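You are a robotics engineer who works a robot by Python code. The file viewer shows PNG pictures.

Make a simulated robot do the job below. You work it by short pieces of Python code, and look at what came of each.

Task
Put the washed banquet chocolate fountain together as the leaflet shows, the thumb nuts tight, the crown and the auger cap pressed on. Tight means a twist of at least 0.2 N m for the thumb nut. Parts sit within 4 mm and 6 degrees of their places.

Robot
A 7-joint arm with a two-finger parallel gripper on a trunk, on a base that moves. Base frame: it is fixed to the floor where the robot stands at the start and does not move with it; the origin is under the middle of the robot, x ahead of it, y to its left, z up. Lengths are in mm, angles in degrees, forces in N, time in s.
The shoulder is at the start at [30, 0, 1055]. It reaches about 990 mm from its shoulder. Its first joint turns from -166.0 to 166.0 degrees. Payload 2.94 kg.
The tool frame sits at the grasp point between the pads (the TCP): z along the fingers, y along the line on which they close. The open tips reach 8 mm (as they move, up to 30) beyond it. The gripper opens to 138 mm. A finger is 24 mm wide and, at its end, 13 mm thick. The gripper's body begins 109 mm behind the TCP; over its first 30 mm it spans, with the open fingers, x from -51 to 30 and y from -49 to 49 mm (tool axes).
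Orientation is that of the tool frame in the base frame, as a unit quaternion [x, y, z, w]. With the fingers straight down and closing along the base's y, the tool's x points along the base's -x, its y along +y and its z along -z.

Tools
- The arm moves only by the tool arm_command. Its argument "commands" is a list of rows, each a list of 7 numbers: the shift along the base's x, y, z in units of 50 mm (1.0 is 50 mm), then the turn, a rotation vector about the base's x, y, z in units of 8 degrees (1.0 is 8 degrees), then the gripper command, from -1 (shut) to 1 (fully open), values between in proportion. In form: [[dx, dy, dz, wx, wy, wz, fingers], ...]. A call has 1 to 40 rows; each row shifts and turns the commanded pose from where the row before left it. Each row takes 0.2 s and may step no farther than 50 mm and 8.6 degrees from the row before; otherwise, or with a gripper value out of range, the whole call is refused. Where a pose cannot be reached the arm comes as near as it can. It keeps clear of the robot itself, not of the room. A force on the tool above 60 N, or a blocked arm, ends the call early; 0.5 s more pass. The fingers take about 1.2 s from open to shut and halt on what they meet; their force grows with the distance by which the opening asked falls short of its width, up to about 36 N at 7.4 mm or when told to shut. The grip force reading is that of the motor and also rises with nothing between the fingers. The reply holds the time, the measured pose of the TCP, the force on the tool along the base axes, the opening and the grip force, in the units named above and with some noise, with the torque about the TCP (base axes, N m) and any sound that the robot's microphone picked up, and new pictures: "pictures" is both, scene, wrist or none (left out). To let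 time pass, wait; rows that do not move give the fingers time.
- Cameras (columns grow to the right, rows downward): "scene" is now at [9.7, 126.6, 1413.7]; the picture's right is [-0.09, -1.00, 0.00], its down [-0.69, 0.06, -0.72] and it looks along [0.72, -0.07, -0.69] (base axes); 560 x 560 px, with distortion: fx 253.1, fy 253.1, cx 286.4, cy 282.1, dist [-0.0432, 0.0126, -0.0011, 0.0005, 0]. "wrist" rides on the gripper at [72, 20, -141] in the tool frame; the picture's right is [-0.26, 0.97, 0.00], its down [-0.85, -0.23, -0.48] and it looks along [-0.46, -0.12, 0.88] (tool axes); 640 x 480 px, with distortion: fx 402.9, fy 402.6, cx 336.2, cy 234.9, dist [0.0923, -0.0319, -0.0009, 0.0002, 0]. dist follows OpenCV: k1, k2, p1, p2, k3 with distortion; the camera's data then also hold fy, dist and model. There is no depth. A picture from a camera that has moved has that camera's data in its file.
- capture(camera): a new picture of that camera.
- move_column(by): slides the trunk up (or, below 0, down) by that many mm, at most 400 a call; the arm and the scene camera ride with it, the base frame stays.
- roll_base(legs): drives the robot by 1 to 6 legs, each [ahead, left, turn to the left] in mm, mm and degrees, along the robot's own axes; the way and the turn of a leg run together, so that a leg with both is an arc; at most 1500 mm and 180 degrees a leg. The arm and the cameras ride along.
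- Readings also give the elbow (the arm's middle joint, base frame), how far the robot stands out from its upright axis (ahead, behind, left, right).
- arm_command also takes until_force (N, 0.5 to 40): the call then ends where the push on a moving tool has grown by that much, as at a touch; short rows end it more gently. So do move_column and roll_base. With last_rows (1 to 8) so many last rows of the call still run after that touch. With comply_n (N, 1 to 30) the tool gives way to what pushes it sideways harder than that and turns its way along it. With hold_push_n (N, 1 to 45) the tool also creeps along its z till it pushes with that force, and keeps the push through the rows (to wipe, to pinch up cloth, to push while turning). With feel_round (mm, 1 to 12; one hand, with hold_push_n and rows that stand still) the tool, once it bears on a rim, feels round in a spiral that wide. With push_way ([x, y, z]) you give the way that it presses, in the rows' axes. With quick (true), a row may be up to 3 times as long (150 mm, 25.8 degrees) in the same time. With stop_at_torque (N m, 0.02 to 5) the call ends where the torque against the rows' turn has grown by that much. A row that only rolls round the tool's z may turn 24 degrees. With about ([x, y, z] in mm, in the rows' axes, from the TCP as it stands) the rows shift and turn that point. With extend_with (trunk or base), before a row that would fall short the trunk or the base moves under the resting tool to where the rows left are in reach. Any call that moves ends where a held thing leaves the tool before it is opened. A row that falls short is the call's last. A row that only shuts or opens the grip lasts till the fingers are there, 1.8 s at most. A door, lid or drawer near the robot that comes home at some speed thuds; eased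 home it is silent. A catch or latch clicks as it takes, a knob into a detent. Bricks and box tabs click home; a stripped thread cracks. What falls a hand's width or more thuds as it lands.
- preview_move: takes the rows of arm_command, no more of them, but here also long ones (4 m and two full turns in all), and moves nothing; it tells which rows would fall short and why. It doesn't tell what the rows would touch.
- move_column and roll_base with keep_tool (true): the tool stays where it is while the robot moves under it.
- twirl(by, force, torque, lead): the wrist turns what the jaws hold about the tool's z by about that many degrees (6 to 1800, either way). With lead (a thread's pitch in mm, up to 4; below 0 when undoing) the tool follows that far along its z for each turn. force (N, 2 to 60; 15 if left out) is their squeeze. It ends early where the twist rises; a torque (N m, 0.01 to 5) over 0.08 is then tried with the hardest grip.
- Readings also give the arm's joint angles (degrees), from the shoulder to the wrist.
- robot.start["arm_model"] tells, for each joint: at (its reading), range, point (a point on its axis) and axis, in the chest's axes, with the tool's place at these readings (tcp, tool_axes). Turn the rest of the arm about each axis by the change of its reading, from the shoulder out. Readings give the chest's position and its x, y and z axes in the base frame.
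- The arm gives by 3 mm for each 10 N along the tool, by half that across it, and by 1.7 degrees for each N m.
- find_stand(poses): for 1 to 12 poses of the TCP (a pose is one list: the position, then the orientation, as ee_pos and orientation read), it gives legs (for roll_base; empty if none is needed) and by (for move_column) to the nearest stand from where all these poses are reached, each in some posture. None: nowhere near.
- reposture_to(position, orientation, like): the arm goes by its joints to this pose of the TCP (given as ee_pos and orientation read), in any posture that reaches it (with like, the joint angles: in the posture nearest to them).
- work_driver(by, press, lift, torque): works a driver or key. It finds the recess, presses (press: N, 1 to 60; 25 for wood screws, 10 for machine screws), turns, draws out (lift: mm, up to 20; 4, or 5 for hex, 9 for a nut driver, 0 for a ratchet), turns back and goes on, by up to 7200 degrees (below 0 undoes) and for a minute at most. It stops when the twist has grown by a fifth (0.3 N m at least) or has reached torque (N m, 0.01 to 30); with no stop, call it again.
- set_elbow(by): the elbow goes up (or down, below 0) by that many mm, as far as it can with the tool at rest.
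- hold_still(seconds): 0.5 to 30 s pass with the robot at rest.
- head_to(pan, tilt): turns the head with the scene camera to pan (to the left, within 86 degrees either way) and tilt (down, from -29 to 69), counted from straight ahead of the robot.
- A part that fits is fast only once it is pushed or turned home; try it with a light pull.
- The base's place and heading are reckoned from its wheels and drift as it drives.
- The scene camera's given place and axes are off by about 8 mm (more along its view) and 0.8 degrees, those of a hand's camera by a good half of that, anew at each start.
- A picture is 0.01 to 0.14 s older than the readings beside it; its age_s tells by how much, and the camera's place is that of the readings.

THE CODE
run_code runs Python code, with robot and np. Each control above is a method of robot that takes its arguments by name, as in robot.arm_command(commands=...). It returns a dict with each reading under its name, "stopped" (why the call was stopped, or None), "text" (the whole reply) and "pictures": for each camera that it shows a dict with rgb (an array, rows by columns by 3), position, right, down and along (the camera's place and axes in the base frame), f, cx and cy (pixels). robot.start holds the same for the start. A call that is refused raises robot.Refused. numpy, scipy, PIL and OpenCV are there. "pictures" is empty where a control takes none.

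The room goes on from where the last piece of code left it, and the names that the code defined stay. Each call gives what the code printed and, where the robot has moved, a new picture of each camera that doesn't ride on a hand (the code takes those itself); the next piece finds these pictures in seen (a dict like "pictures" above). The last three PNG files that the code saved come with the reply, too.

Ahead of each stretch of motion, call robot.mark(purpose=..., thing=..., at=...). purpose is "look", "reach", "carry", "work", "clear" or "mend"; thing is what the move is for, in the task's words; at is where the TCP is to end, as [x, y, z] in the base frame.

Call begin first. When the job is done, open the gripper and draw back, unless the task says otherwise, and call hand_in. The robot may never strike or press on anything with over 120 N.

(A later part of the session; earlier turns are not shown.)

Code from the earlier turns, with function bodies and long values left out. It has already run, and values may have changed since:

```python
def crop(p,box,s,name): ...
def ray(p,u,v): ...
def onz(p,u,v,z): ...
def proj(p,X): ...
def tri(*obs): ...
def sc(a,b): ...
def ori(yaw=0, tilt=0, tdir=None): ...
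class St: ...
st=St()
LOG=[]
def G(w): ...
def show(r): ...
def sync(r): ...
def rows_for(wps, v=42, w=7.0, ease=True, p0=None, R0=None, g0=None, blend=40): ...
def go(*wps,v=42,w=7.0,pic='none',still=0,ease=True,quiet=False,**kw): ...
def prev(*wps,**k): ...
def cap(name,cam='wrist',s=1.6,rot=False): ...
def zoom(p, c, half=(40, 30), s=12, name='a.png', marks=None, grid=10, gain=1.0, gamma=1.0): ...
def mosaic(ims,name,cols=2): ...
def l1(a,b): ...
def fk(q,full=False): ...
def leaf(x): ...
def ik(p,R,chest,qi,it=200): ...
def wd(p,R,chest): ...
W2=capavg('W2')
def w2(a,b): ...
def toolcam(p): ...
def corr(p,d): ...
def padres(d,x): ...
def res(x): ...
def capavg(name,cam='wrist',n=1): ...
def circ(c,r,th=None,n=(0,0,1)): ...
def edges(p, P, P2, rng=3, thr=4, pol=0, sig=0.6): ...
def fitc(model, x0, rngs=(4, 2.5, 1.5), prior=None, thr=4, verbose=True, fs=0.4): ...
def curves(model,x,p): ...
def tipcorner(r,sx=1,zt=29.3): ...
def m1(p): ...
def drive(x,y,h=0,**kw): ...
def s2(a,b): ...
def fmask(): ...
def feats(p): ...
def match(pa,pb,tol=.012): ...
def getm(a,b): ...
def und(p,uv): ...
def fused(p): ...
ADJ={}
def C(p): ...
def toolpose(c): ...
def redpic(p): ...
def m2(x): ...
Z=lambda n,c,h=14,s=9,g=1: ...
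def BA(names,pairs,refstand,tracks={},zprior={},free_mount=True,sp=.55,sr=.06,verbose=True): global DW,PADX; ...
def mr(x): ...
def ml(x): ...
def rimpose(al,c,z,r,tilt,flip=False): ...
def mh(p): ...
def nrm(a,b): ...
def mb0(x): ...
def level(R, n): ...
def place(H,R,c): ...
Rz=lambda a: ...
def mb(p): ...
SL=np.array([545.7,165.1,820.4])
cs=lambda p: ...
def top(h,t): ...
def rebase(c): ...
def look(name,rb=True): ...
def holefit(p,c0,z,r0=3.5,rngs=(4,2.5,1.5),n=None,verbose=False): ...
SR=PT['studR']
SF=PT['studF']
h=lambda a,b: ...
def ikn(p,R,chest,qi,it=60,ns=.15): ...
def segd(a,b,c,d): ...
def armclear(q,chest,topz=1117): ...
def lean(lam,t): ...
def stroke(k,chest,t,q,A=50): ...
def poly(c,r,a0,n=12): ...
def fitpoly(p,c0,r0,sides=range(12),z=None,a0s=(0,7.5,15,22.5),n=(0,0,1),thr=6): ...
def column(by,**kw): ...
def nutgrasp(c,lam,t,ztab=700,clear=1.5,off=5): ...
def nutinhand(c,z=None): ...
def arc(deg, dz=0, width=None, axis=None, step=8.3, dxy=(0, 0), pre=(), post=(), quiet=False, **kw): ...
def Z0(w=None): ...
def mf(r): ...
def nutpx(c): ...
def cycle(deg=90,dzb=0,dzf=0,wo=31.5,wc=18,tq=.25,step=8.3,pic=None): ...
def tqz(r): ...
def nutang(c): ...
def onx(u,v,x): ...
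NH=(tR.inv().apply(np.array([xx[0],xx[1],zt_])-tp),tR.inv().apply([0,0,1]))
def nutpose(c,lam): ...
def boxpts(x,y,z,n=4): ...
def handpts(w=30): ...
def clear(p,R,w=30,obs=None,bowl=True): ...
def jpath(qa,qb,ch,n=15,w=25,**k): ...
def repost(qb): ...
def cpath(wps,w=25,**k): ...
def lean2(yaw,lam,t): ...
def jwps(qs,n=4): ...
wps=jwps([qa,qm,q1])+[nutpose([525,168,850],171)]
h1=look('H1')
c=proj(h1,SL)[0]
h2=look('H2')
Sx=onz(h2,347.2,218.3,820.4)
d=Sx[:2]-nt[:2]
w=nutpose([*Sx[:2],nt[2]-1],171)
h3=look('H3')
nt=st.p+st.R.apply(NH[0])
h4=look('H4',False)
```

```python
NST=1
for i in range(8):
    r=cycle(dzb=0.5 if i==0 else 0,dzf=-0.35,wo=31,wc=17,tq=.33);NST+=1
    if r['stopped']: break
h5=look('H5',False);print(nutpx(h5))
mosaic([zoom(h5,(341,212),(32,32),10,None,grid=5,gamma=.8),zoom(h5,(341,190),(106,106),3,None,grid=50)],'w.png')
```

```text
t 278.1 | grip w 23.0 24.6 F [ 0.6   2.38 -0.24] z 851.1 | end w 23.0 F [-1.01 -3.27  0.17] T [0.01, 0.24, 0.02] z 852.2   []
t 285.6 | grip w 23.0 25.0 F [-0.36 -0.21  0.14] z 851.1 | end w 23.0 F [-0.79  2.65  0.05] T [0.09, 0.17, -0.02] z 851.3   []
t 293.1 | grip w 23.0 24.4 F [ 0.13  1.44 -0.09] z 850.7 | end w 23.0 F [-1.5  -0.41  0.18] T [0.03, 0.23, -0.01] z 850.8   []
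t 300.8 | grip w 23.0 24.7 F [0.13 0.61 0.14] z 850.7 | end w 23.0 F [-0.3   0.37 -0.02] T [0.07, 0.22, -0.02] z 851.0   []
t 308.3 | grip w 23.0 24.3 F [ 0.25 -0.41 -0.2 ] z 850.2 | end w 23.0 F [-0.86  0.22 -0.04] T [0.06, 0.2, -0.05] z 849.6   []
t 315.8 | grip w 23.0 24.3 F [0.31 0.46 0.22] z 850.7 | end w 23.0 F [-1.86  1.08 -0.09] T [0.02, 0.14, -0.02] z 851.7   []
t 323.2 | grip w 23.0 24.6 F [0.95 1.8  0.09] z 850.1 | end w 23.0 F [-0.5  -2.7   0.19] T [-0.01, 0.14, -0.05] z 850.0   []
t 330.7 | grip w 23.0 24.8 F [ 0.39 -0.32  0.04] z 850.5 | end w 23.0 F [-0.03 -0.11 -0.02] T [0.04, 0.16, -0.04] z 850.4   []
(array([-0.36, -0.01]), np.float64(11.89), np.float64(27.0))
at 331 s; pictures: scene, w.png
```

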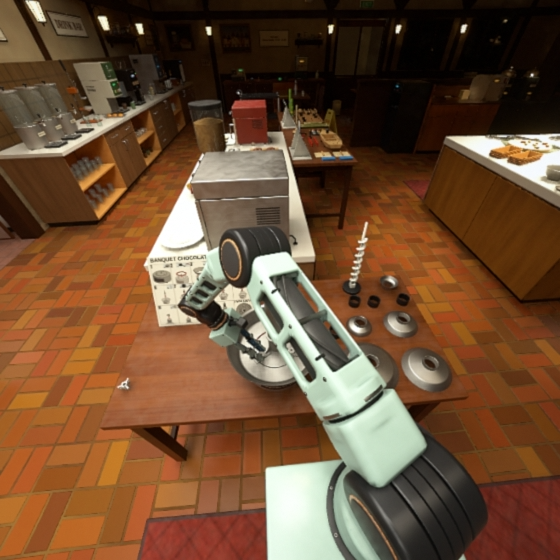

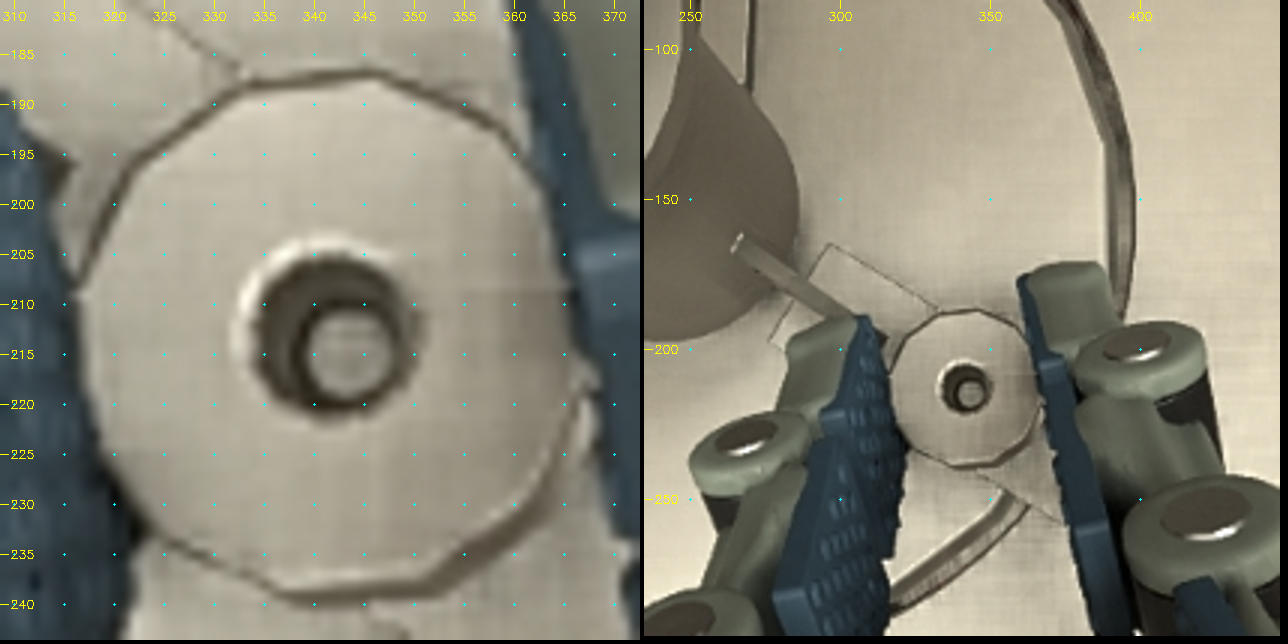

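```python
for i in range(11):
    r=cycle(dzb=-1.5 if i==0 else (-0.7 if i==4 else 0),dzf=-0.35 if NST<17 else 0,wo=31,wc=17 if NST<15 else 15,tq=.33,step=8.3 if NST<16 else 5);NST+=1
    if r['stopped']: break
print(NST);show(r)
h6=look('H6',False);print(nutpx(h6))
mosaic([zoom(h6,(341,212),(32,32),10,None,grid=5,gamma=.8),zoom(h6,(341,190),(106,106),3,None,grid=50)],'w.png')
```

```text
t 338.4 | grip w 23.0 25.3 F [-0.26 -0.73  0.07] z 849.5 | end w 23.0 F [ 0.53 -0.88 -0.19] T [0.01, 0.2, 0.06] z 849.4   []
t 345.9 | grip w 23.0 24.9 F [-0.2  -0.41 -0.04] z 850.4 | end w 23.0 F [-1.58 -1.81 -0.2 ] T [0.07, 0.08, 0.01] z 849.6   []
t 353.4 | grip w 23.0 24.9 F [-0.33  0.04 -0.08] z 850.0 | end w 23.0 F [-0.6  -1.85  3.29] T [-0.03, 0.18, -0.03] z 849.1   []
t 360.9 | grip w 23.0 24.7 F [-0.26  0.39 -0.39] z 849.3 | end w 23.0 F [0.63 0.08 0.55] T [0.04, 0.18, -0.04] z 849.7   []
t 368.4 | grip w 23.0 23.8 F [0.15 0.69 0.34] z 849.3 | end w 23.0 F [-0.58 -2.23  0.54] T [0.0, 0.22, -0.04] z 849.0   []
t 376.3 | grip w 23.0 24.1 F [-0.44  0.02 -0.36] z 848.3 | end w 23.0 F [ 0.1  -0.17 -0.05] T [0.06, 0.17, 0.02] z 847.4   []
t 384.3 | grip w 23.0 35.4 F [0.01 0.55 0.22] z 849.2 | end w 23.0 F [ 0.6  -1.2   3.49] T [0.0, 0.14, 0.06] z 849.3   []
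t 393.4 | grip w 23.0 35.0 F [0.53 1.96 0.48] z 847.5 | end w 23.0 F [ 0.7 -1.2  1.4] T [0.08, -0.08, -0.07] z 848.5  stopped in row 14: the torque grew by the amount asked; the commanded pose is now the measured one []
17
t 393.4 stop stopped in row 14: the torque grew by the amount asked; the commanded pose is now the measured one | p [543.1, 173.4, 848.5] z [ 0.188 -0.517 -0.835] yaw 110.2 | F [0.7, -1.2, 1.4] T [0.08, -0.08, -0.07] | w 23.0 gf 35.4 | J [-42.3, 59.4, -0.5, 96.2, -43.5, 47.3, -31.8]
   >> ["joints allow a turn about the tool's z of: [280.0, -150.0]", 'stopped in row 14: the torque grew by the amount asked; the commanded pose is now the measured one']
(array([-0.61,  0.7 ]), np.float64(11.9), np.float64(28.8))
at 393 s; pictures: scene, w.png
```

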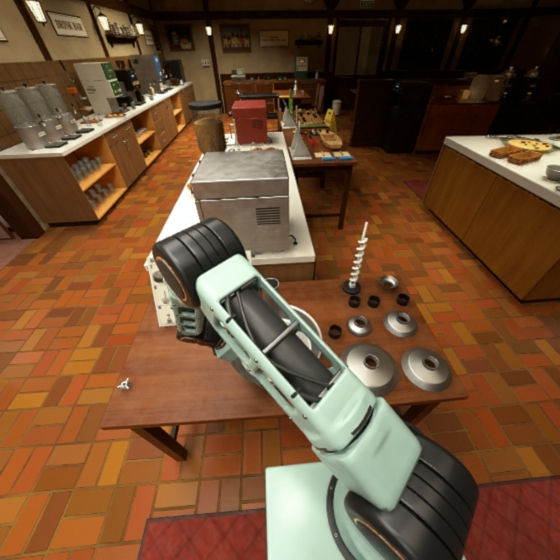

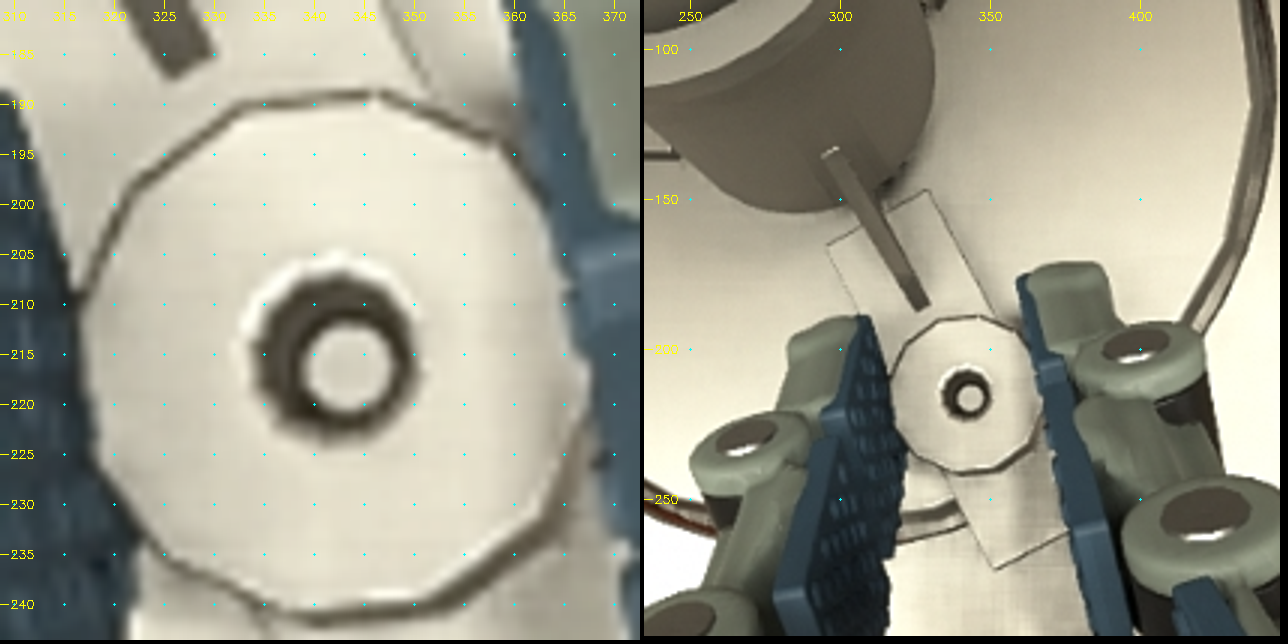

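```python
print(nutang(h6))
for i in range(4):
    r=arc(-6.5,step=3,post=[Z0(),Z0()],quiet=True)
    print(r['gripper_width'],r['grip_force'],mf(r),r['torque'],round(tqz(r),2),nutang(look('tmp',False)),[l for l in r['text'].split('\n') if 'sound' in l or 'heard' in l])
    if tqz(r)>.33: break
show(r)
```

```text
(np.float64(28.8), array([546.8, 163.2]))
23.0 34.4 [-0.15 -1.95 -0.1 ] [-0.05, 0.1, 0.23] 0.24 (np.float64(24.2), array([546.5, 163.8])) []
23.6 35.7 [-2.02 -0.54  0.02] [-0.04, 0.06, 0.39] 0.41 (np.float64(18.1), array([546.8, 163.8])) []
t 396.1 stop None | p [544.6, 174.4, 847.4] z [ 0.069 -0.541 -0.839] yaw 97.8 | F [-1.2, -1.0, 0.8] T [-0.04, 0.06, 0.39] | w 23.6 gf 35.7 | J [-39.2, 62.0, 1.2, 88.8, -35.8, 54.6, -30.4]
   >> ['mean force: [-2.02, -0.54, 0.02]', "joints allow a turn about the tool's z of: [260.0, -160.0]"]
at 396 s; pictures: scene
```

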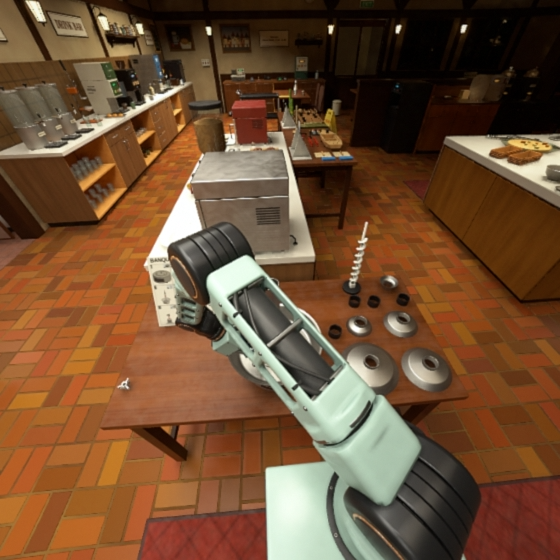

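```python
N3=tri((ADJ['A4'],*h(945,393)),(C(W2),*w2(948,810)))[0];print(N3,onz(ADJ['A4'],*h(945,393),712.9))
N3=onz(ADJ['A4'],*h(945,393),712.9)
robot.mark(purpose='clear',thing='thumb nut',at=[540,260,960])
go((None,None,33),still=1,quiet=True)
go((st.p+[-3,16,45],None,None),([560,200+40,960],lean(112,32),36),v=35)
h7=look('H7')
g3,R3=nutgrasp(N3,135,32)
print(ikn(g3,R3,np.array([250,930,1227.]),st.r['joint angles']))
robot.mark(purpose='reach',thing='thumb nut',at=g3.round(1).tolist())
r=robot.roll_base(legs=[[30,880,0],[130,70,0]]);LOG.append(r);show(r);sync(r);print(r['robot x, y, heading']);CUR=6
look('I0')
zoom(h7,(320,240),(320,240),2,'w.png',grid=0);
```

```text
[985.7 644.8 706.8] [979.85384526 645.0662878  712.9       ]
t 398.4 stop None | p [559.4, 238.6, 960.7] z [ 0.197 -0.492 -0.848] yaw 112.0 | F [-0.3, 0.3, 0.1] T [0.0, -0.02, 0.02] | w 36.7 gf 0.1 | J [-41.8, 50.0, 5.3, 88.7, -38.1, 62.0, -41.8]
   >> ["joints allow a turn about the tool's z of: [280.0, -140.0]"]
(array([  19.0902945 ,   87.99018285,    5.50003706,   51.24590326,
        -60.62419731,   21.07324733, -101.35660586]), 3.9691735738799083e-13)
t 407.7 stop None | p [732.0, 1178.9, 960.8] z [ 0.189 -0.494 -0.849] yaw 111.3 | F [0.0, 0.7, -0.1] T [0.0, 0.01, -0.03] | w 36.7 gf 0.0 | J [-41.8, 50.0, 5.3, 88.8, -38.1, 62.0, -41.7]
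[258.2, 923.0, -0.4]
at 408 s; pictures: scene, w.png
```

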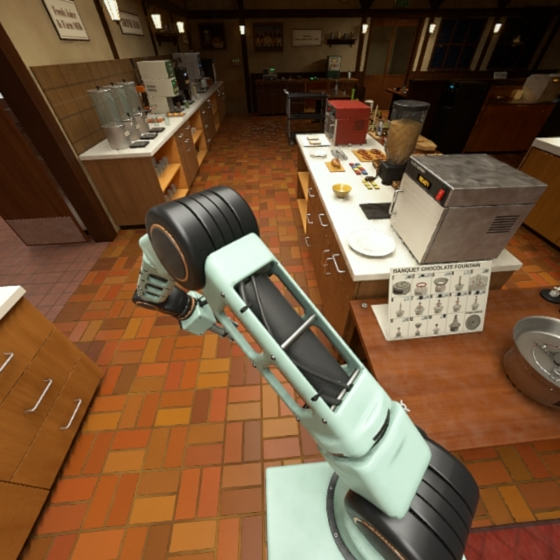

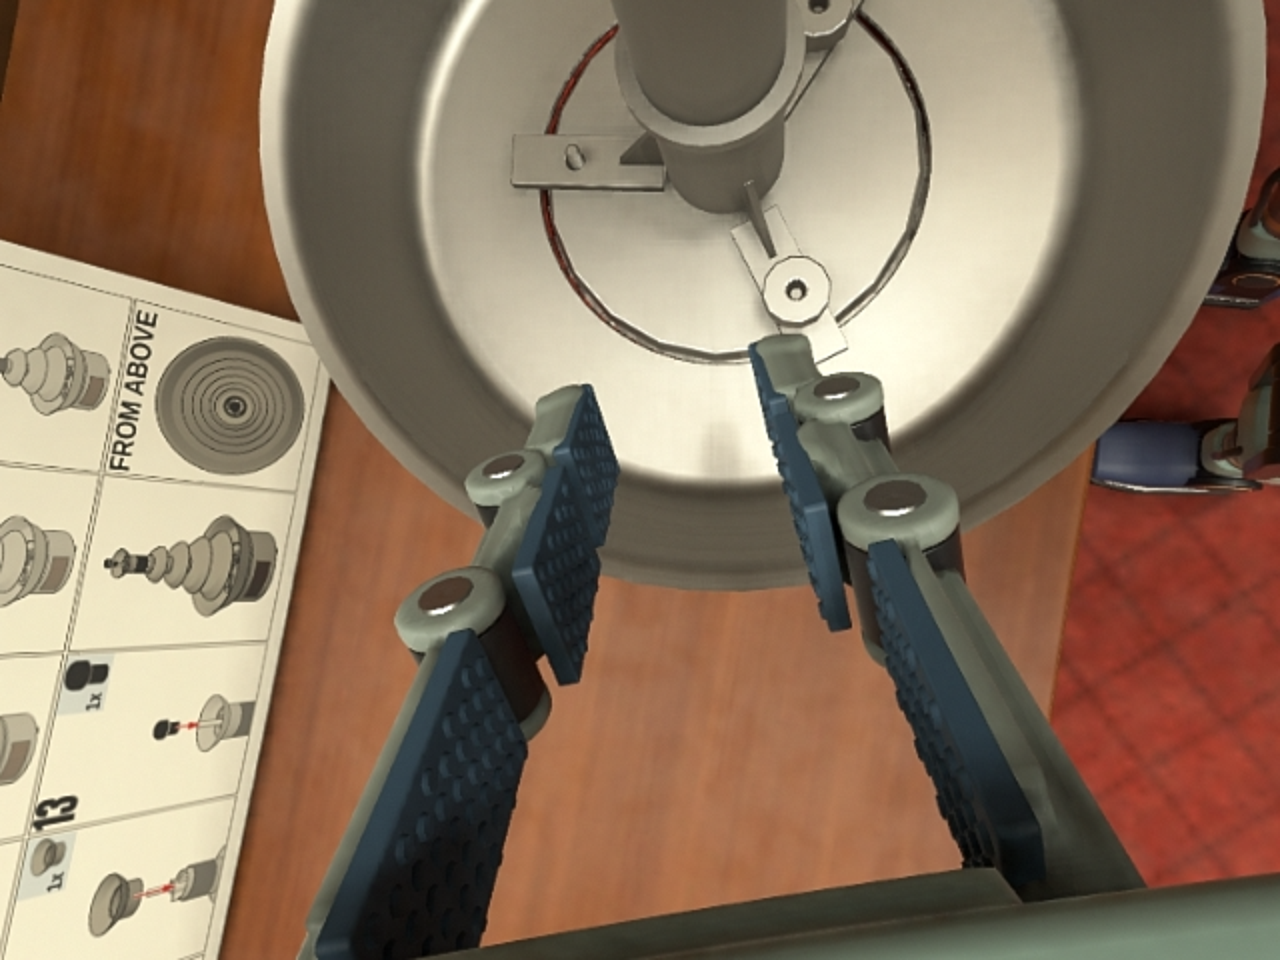

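```python
g3,R3=nutgrasp(N3,130,32)
wps=[([900,850,880],lean(124,32),35),(g3+[-15,40,70],R3,34)]
prev(*wps,(g3,R3))
go(*wps,still=2)
i1=look('I1')
c=proj(i1,N3)[0];print(c)
zoom(i1,(320,240),(320,240),2,'w.png',marks=[c,proj(i1,[[795,611,703],[947,611,964]])],grid=50);
```

```text
every row is in reach
t 411.3 stop None | p [956.7, 692.6, 803.4] z [ 0.341 -0.41  -0.846] yaw 129.8 | F [0.0, 0.1, -0.2] T [0.02, 0.01, 0.02] | w 34.4 gf 0.0 | J [9.7, 73.4, -2.3, 70.5, -60.3, 20.5, -85.7]
   >> ['mean force: [0.24, 0.1, -0.35]', "joints allow a turn about the tool's z of: [350.0, -90.0]"]
[362.9996872  158.46325213]
Traceback (most recent call last):
  File "code90", line 8, in <module>
    zoom(i1,(320,240),(320,240),2,'w.png',marks=[c,proj(i1,[[795,611,703],[947,611,964]])],grid=50);
    ~~~~^^^^^^^^^^^^^^^^^^^^^^^^^^^^^^^^^^^^^^^^^^^^^^^^^^^^^^^^^^^^^^^^^^^^^^^^^^^^^^^^^^^^^^^^^^^
  File "code8", line 20, in zoom
    for q in m: cv2.drawMarker(im,f(*q),(255,0,255),cv2.MARKER_CROSS,9,1)
                ~~~~~~~~~~~~~~^^^^^^^^^^^^^^^^^^^^^^^^^^^^^^^^^^^^^^^^^^^
cv2.error: OpenCV(4.12.0) :-1: error: (-5:Bad argument) in function 'drawMarker'
> Overload resolution failed:
>  - Can't parse 'position'. Sequence item with index 0 has a wrong type
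>  - Can't parse 'position'. Sequence item with index 0 has a wrong type
at 411 s; pictures: scene
```

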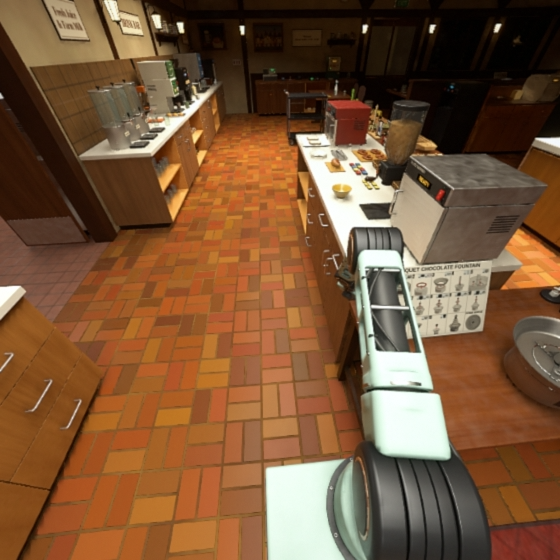

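```python
zoom(i1,(320,240),(320,240),2,'w.png',marks=[c,proj(i1,[[795,611,703],[850,611,797]])],grid=50);
```

```text
at 411 s; pictures: w.png
```

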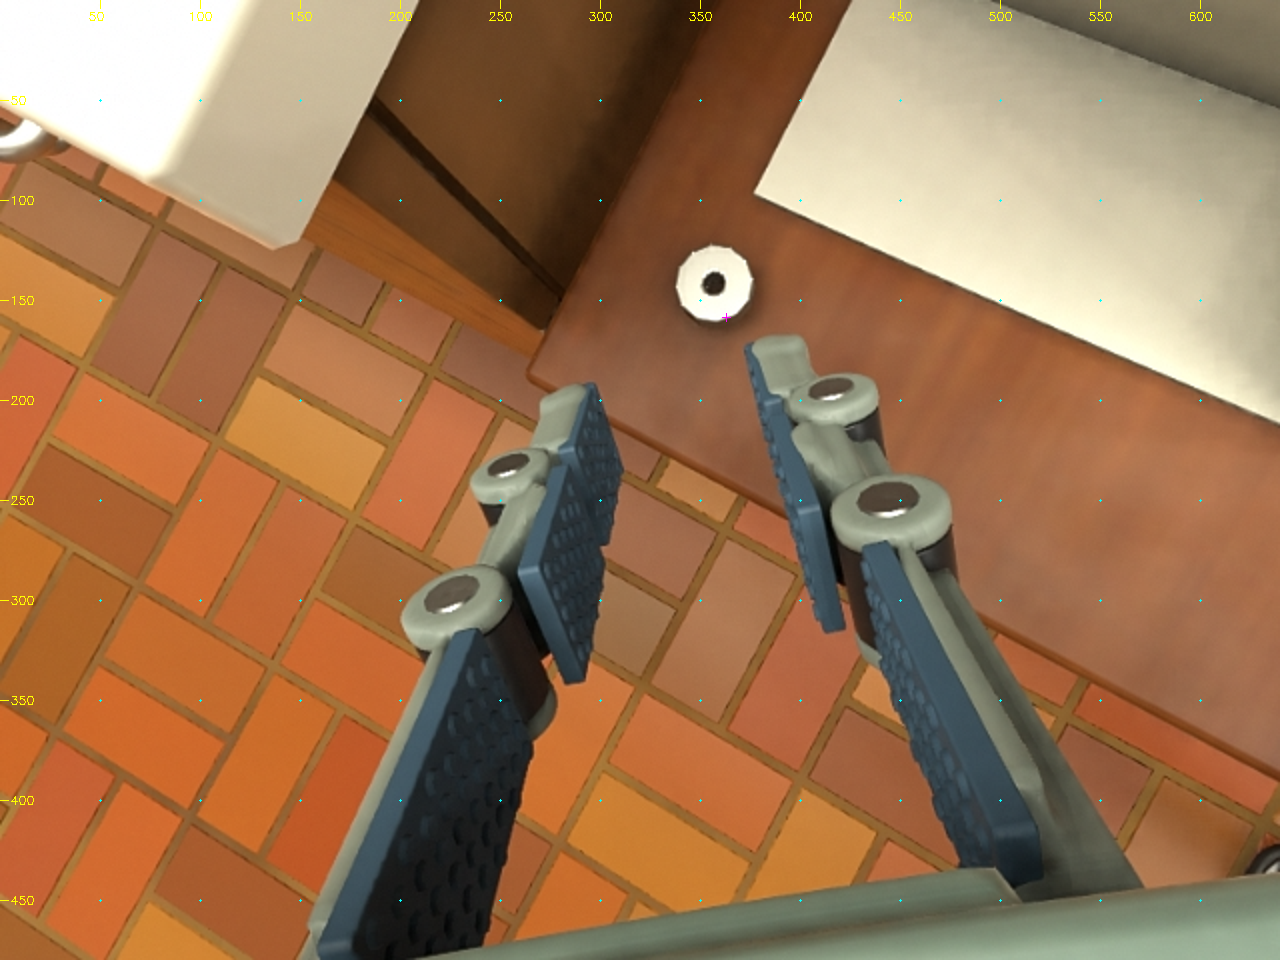

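```python
x,e,n=fitpoly(i1,onz(i1,357,141.5,712.9),12);print(x,e,n,'plate corner',onz(i1,377,96,702),'counter',onz(i1,137,124,860))
xn=x.copy();lam=122+((x[3]-7.5-90-122+15)%30-15);print(lam)
g3,R3=nutgrasp(x[:2],lam,32,clear=2.2,off=4.5)
prev((g3+[-2,4,25],R3),(g3,R3))
go((g3+[-2,4,25],R3,32),(g3,R3,31),v=18,still=1)
i2=look('I2');print(st.p-g3)
r=go((None,None,17),still=2)
i3=look('I3',False)
xx,e,n=fitpoly(i3,[*xn[:2],712.9],12.03);print(xx,e,n)
tp,tR=toolpose(i3)
zt_=712.9+(xx[2]/12.04-1)*185;xx,e,n=fitpoly(i3,[*xn[:2],zt_],12.03);print(xx,zt_)
NH=(tR.inv().apply(np.array([xx[0],xx[1],zt_])-tp),tR.inv().apply([0,0,1]));print(NH);R0=tR;LAM0=lam
if 22<r['gripper_width']<27:
    robot.mark(purpose='carry',thing='thumb nut',at=nutpose([*SF[:2],835],50)[0].round(1).tolist())
    go(nutpose([xn[0]-8,xn[1]+18,765],lam),nutpose([900,800,870],lam-5),nutpose([730,1080,950],100),still=1)
i4=look('I4')
mosaic([zoom(i3,(341,212),(40,40),8,None,grid=5,gamma=.8),zoom(i4,(341,212),(40,40),8,None,grid=5,gamma=.8)],'w.png')
```

```text
[988.5598714  637.166149    12.10583233   1.04097363] 0.11659333535842036 60 plate corner [992.39169612 602.8007699  702.        ] counter [1015.16947845  691.21488652  860.        ]
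113.54097363275227
every row is in reach
t 413.1 stop None | p [983.1, 645.7, 734.6] z [ 0.21  -0.483 -0.85 ] yaw 113.4 | F [0.0, 0.5, -0.6] T [0.0, -0.03, 0.01] | w 31.6 gf 0.1 | J [14.0, 97.8, 7.1, 28.2, -48.8, 42.7, -96.5]
   >> ["joints allow a turn about the tool's z of: [280.0, -80.0]"]
[-0.50338505  0.36585366  0.75060445]
t 414.4 stop None | p [983.1, 645.6, 734.7] z [ 0.21  -0.483 -0.85 ] yaw 113.4 | F [-0.2, 1.0, -0.4] T [-0.02, 0.02, 0.0] | w 23.2 gf 24.5 | J [13.9, 97.8, 7.1, 28.3, -48.8, 42.6, -96.4]
   >> ['mean force: [-0.1, -0.09, 0.19]', "joints allow a turn about the tool's z of: [280.0, -80.0]"]
[9.88672244e+02 6.36353538e+02 1.19980404e+01 4.73861722e-01] 0.23711901501091268 59
[9.88764408e+02 6.36303486e+02 1.20403588e+01 4.74343956e-01] 712.2552716605572
(array([-2.08291205, -0.17685489, 25.29237117]), array([ 0.52653016, -0.00127069, -0.8501555 ]))
t 418.0 stop None | p [727.6, 1093.5, 973.8] z [ 0.091 -0.522 -0.848] yaw 100.2 | F [0.8, -0.3, -0.5] T [-0.01, 0.01, -0.01] | w 23.2 gf 25.1 | J [-32.1, 44.7, 7.2, 97.3, -38.4, 61.0, -37.1]
   >> ["joints allow a turn about the tool's z of: [280.0, -150.0]"]
at 418 s; pictures: scene, w.png
```

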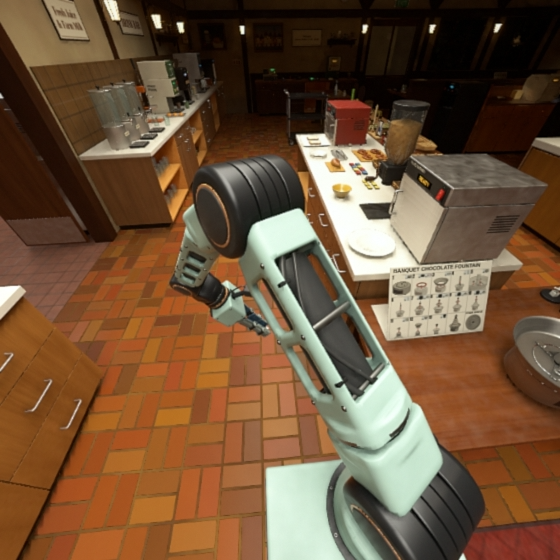

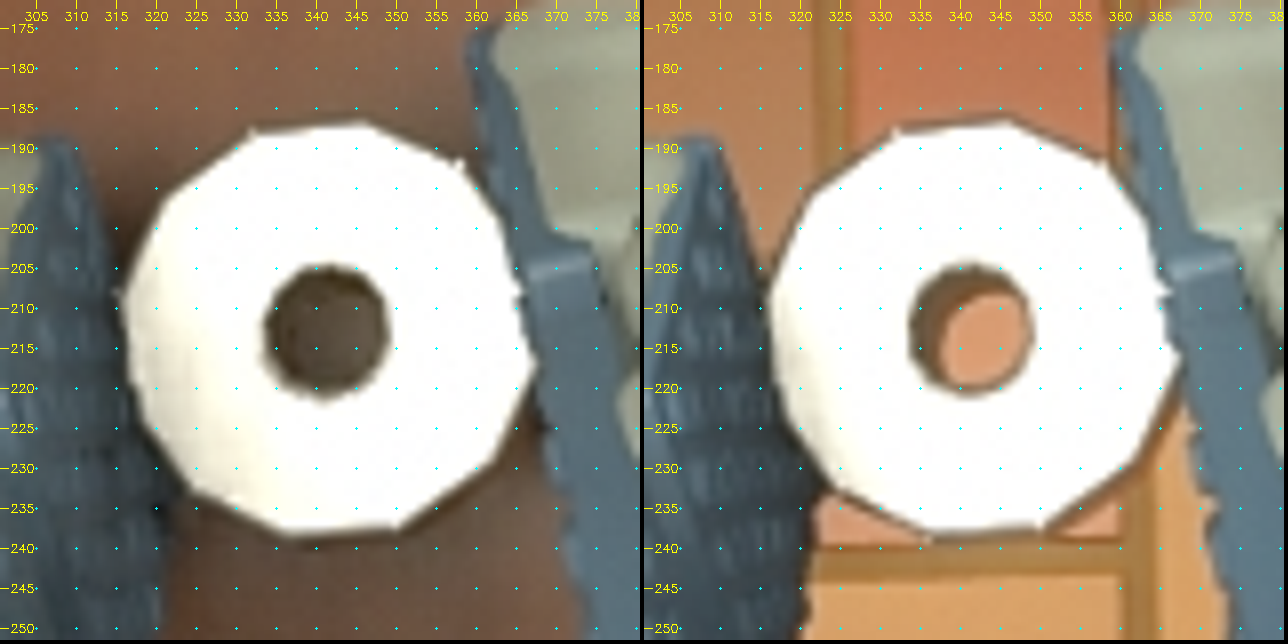

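```python
for ch in ([195,110,1227],[205,110,1227],[195,160,1227]):
    print(ch,stroke('F',np.array(ch,float),32,(-20,50,0,60,-30,80,-30),A=46))
bx,by,bh=st.r['robot x, y, heading']
r=robot.roll_base(legs=[[125-bx,860-by,0],[15,-510,0],[58,-235,0]]);LOG.append(r);show(r);sync(r);print(r['robot x, y, heading'],r['chest position']);CUR=7
j0=look('J0')
zoom(j0,(320,240),(320,240),2,'w.png',marks=[proj(j0,[SL,SR,SF])],grid=50);
```

```text
[195, 110, 1227] ('err 0 clr 60', [-14.0, 62.0, 1.0, 89.0, -23.0, 57.0, -19.0], [10.0, 63.0, -0.0, 86.0, 19.0, 60.0, 17.0], 'margin', 47, 6)
[205, 110, 1227] ('err 0 clr 65', [-15.0, 61.0, 1.0, 92.0, -23.0, 56.0, -19.0], [10.0, 62.0, -0.0, 89.0, 19.0, 58.0, 17.0], 'margin', 49, 6)
[195, 160, 1227] ('err 0 clr 58', [-9.0, 61.0, -0.0, 92.0, -26.0, 55.0, -22.0], [15.0, 64.0, -0.0, 84.0, 15.0, 62.0, 15.0], 'margin', 47, 6)
t 426.3 stop None | p [663.7, 291.0, 974.4] z [ 0.091 -0.522 -0.848] yaw 100.2 | F [-0.6, 0.1, -0.8] T [-0.02, -0.01, -0.03] | w 23.2 gf 24.3 | J [-32.1, 44.7, 7.2, 97.3, -38.4, 61.0, -37.1]
[190.3, 125.2, -0.8] [193.5, 121.0, 1225.8]
at 426 s; pictures: scene, w.png
```

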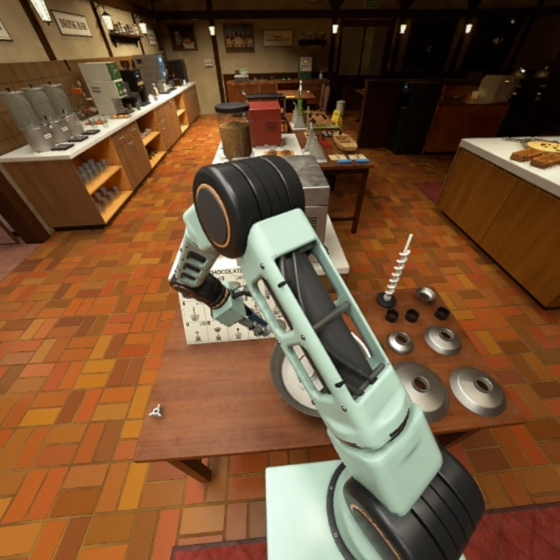

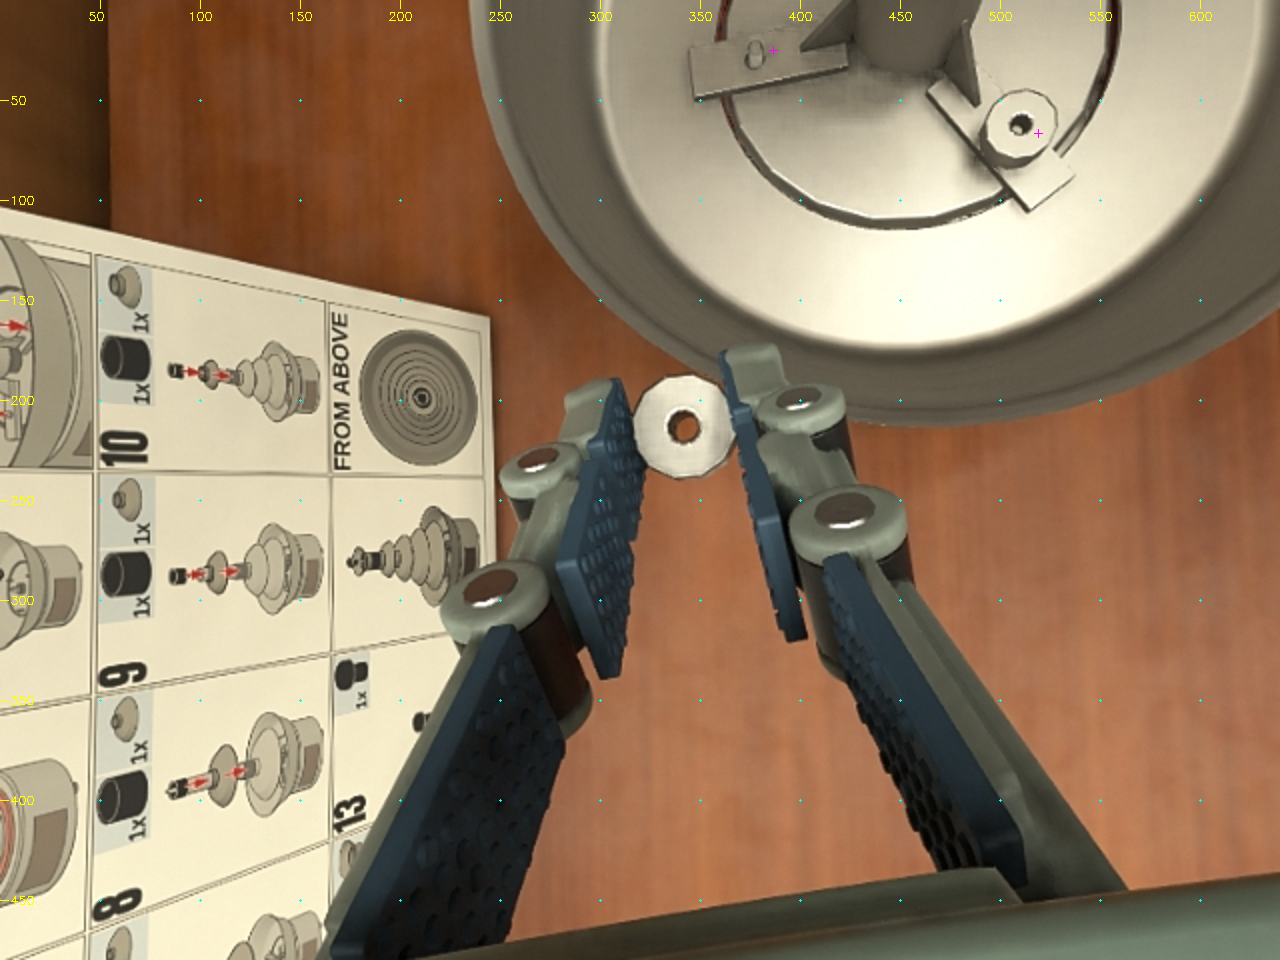

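```python
sf=onz(j0,377,24.5,820.4);sl=onz(j0,510,61.5,824.9);print(sf-SF,sl-SL)
OFF=((sf-SF)+(sl-SL))[:2]/2
FC0=np.array([580.4,116.1]);FC=FC0+OFF;OBS={'tube':(*FC,22,800,1117),'collar':(*FC,27,883,889)}
SFc=SF+[*OFF,0]
wps=[nutpose([SFc[0]+32,SFc[1]+70,900],68),nutpose([SFc[0]+13,SFc[1]+17,850],51)]
print(cpath(wps));prev(*wps,nutpose([*SFc[:2],830],51),nutpose([*SFc[:2],826],5),nutpose([*SFc[:2],826],-41))
r=go(*wps,v=32,still=2)
j1=look('J1');print('arm clearance',armclear(r['joint angles'],np.array(r['chest position'])))
c=proj(j1,SFc)[0];print(c,st.R.apply(NH[1]))
zoom(j1,(337,190),(70,70),8,'w.png',marks=[c],gamma=1.3);
```

```text
[ 7.26713401 -1.03877569  0.18713943] [ 7.26965848 -2.4260337   4.5       ]
{'tube': 30, 'collar': 36, 'bowl': 29}
every row is in reach
t 428.5 stop None | p [668.8, 145.6, 871.8] z [-0.327 -0.412 -0.85 ] yaw 51.2 | F [0.2, -0.7, 0.5] T [0.0, -0.01, -0.01] | w 23.2 gf 24.0 | J [-15.1, 60.0, -0.2, 86.3, -20.9, 61.7, -22.0]
   >> ['mean force: [0.19, -0.5, -0.37]', "joints allow a turn about the tool's z of: [250.0, -170.0]"]
arm clearance 101.46817562964534
[339.10368003 177.6897074 ] [-0.00146065  0.00215023  0.99999662]
at 429 s; pictures: scene, w.png
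```

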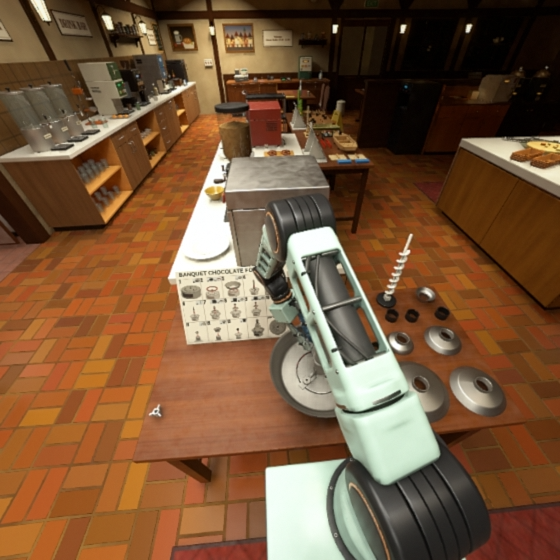

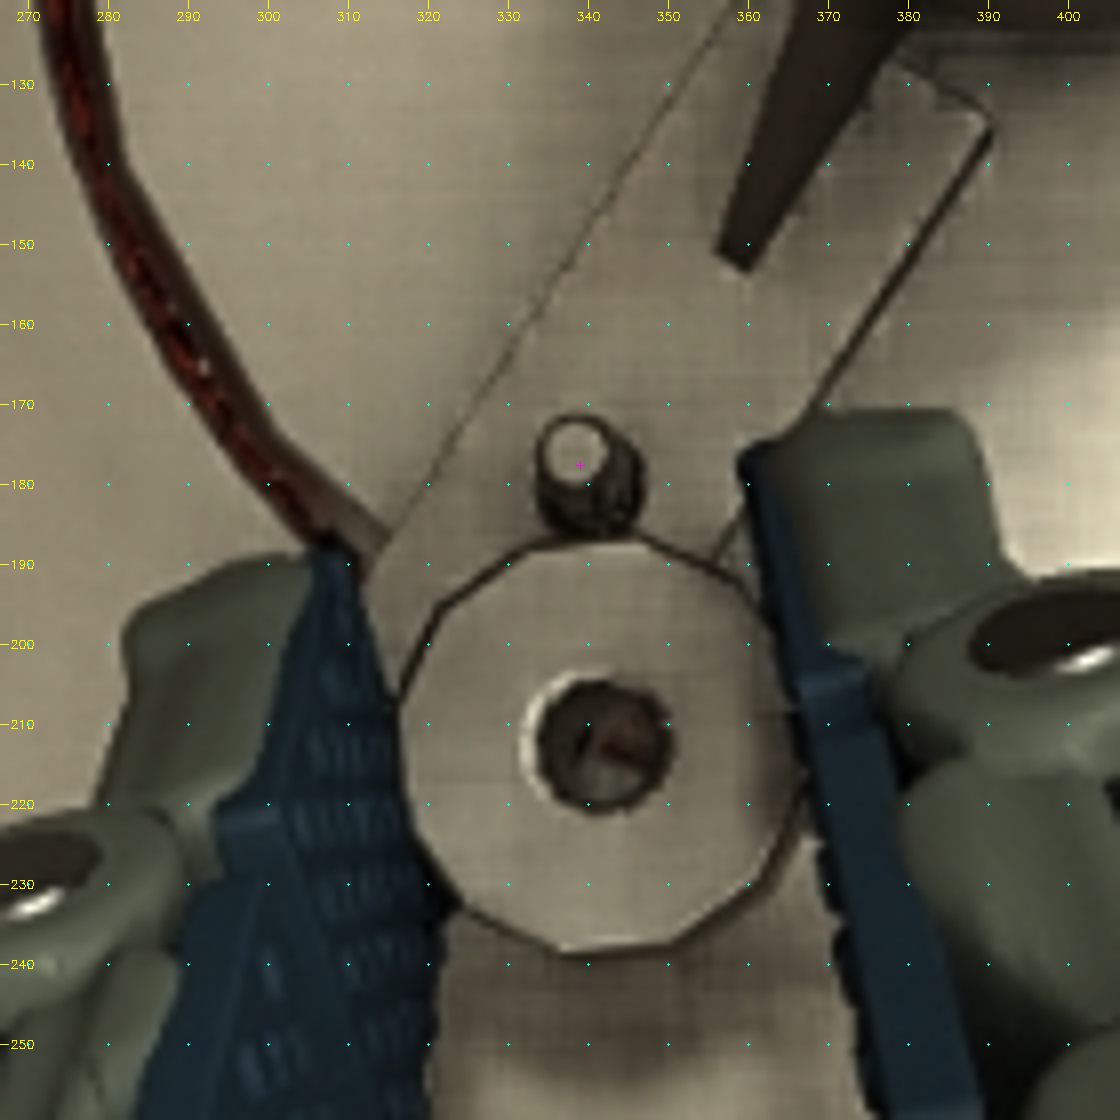

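```python
Sx=onz(j1,338.5,175.8,820.4);print(Sx)
go(nutpose([*Sx[:2],842],51),nutpose([*Sx[:2],836],51),v=10,still=2)
j2=look('J2');nt=st.p+st.R.apply(NH[0]);print(nt,st.R.apply(NH[1]))
zoom(j2,(341,212),(32,32),16,'w.png',marks=[proj(j2,[Sx,[nt[0],nt[1],820.4],nt])],grid=5,gamma=.6);
```

```text
[647.23102827 118.88184891 820.4       ]
t 430.0 stop None | p [653.4, 126.8, 858.9] z [-0.332 -0.41  -0.85 ] yaw 50.7 | F [-0.1, -0.8, -0.2] T [-0.01, 0.02, 0.03] | w 23.2 gf 24.1 | J [-14.0, 60.0, -0.9, 90.0, -21.6, 57.9, -21.7]
   >> ['mean force: [0.25, -0.25, -0.37]', "joints allow a turn about the tool's z of: [250.0, -170.0]"]
[646.82831801 118.10336845 835.86819549] [4.85945019e-04 5.51773688e-04 9.99999730e-01]
at 430 s; pictures: scene, w.png
```

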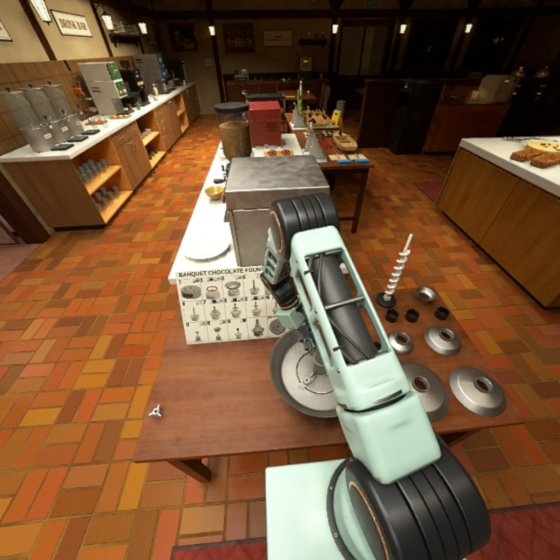

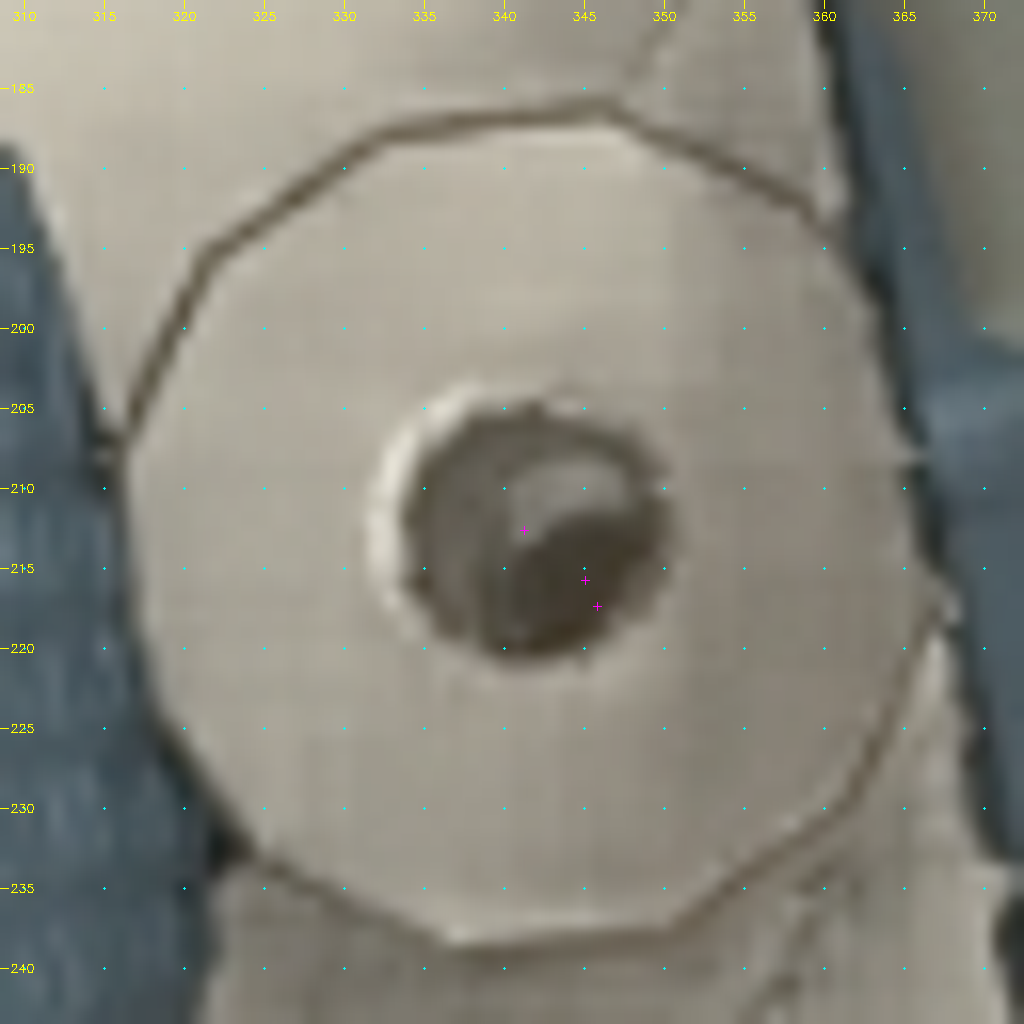

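```python
w=nutpose([*Sx[:2],nt[2]-1],51)
r=go(w,(w[0]+[0,0,-11],),v=1.5,ease=False,until_force=3)
j3=look('J3');nt=st.p+st.R.apply(NH[0]);print(nt,st.R.apply(NH[1]))
ac=lambda r:round(armclear(r['joint angles'],np.array(r['chest position'])))
if 829<nt[2]<832:
    robot.mark(purpose='work',thing='thumb nut',at=nutpose([*Sx[:2],829],-40)[0].round(1).tolist())
    go((st.p+[0,0,-1.0],),ease=False,still=1)
    r=arc(-40,-0.2,step=6,stop_at_torque=.25);print('clr',ac(r))
    if not r['stopped'] and ac(r)>25:
        r=arc(-51,-0.2,step=6,post=[Z0(),Z0()],stop_at_torque=.25);print('clr',ac(r))
j4=look('J4',False)
mosaic([zoom(j3,(341,212),(32,32),10,None,grid=5,gamma=.6),zoom(j4,(341,212),(32,32),10,None,grid=5,gamma=.6)],'w.png')
```

```text
t 432.1 stop stopped in row 8: the force on the tool changed by as much as was asked; the commanded pose now lies on the row's line, as far along as the tool got | p [653.0, 127.6, 851.5] z [-0.332 -0.41  -0.85 ] yaw 50.7 | F [0.1, 0.0, 0.9] T [-0.01, -0.01, 0.0] | w 23.2 gf 24.7 | J [-14.1, 60.8, -1.0, 89.5, -21.6, 57.5, -21.5]
   >> ["joints allow a turn about the tool's z of: [250.0, -170.0]", "stopped in row 8: the force on the tool changed by as much as was asked; the commanded pose now lies on the row's line, as far along as the tool got"]
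[647.37807046 118.06728772 829.96058362] [-1.25684166e-03  4.57284939e-04  9.99999106e-01]
t 432.5 stop None | p [653.0, 127.6, 851.5] z [-0.332 -0.41  -0.85 ] yaw 50.7 | F [1.6, -0.7, 4.1] T [0.01, 0.0, 0.02] | w 23.2 gf 25.0 | J [-14.1, 60.8, -1.0, 89.6, -21.7, 57.5, -21.5]
   >> ["joints allow a turn about the tool's z of: [250.0, -170.0]"]
t 434.4 stop None | p [657.7, 120.9, 852.8] z [-0.516 -0.1   -0.851] yaw 11.0 | F [0.6, -1.8, 2.3] T [-0.06, 0.0, 0.03] | w 23.2 gf 24.3 | J [-4.3, 65.1, -1.4, 78.7, -3.3, 67.7, -6.1]
   >> ["joints allow a turn about the tool's z of: [210.0, -200.0]"]
clr 61
t 436.9 stop None | p [654.8, 111.9, 853.4] z [-0.405  0.339 -0.849] yaw -39.9 | F [0.1, 0.9, 2.3] T [-0.01, 0.0, -0.02] | w 23.2 gf 25.0 | J [8.3, 62.6, -2.4, 85.2, 19.5, 62.3, 15.6]
   >> ['mean force: [-0.61, 1.04, 3.31]', "joints allow a turn about the tool's z of: [180.0, -240.0]"]
clr 63
at 437 s; pictures: scene, w.png
```

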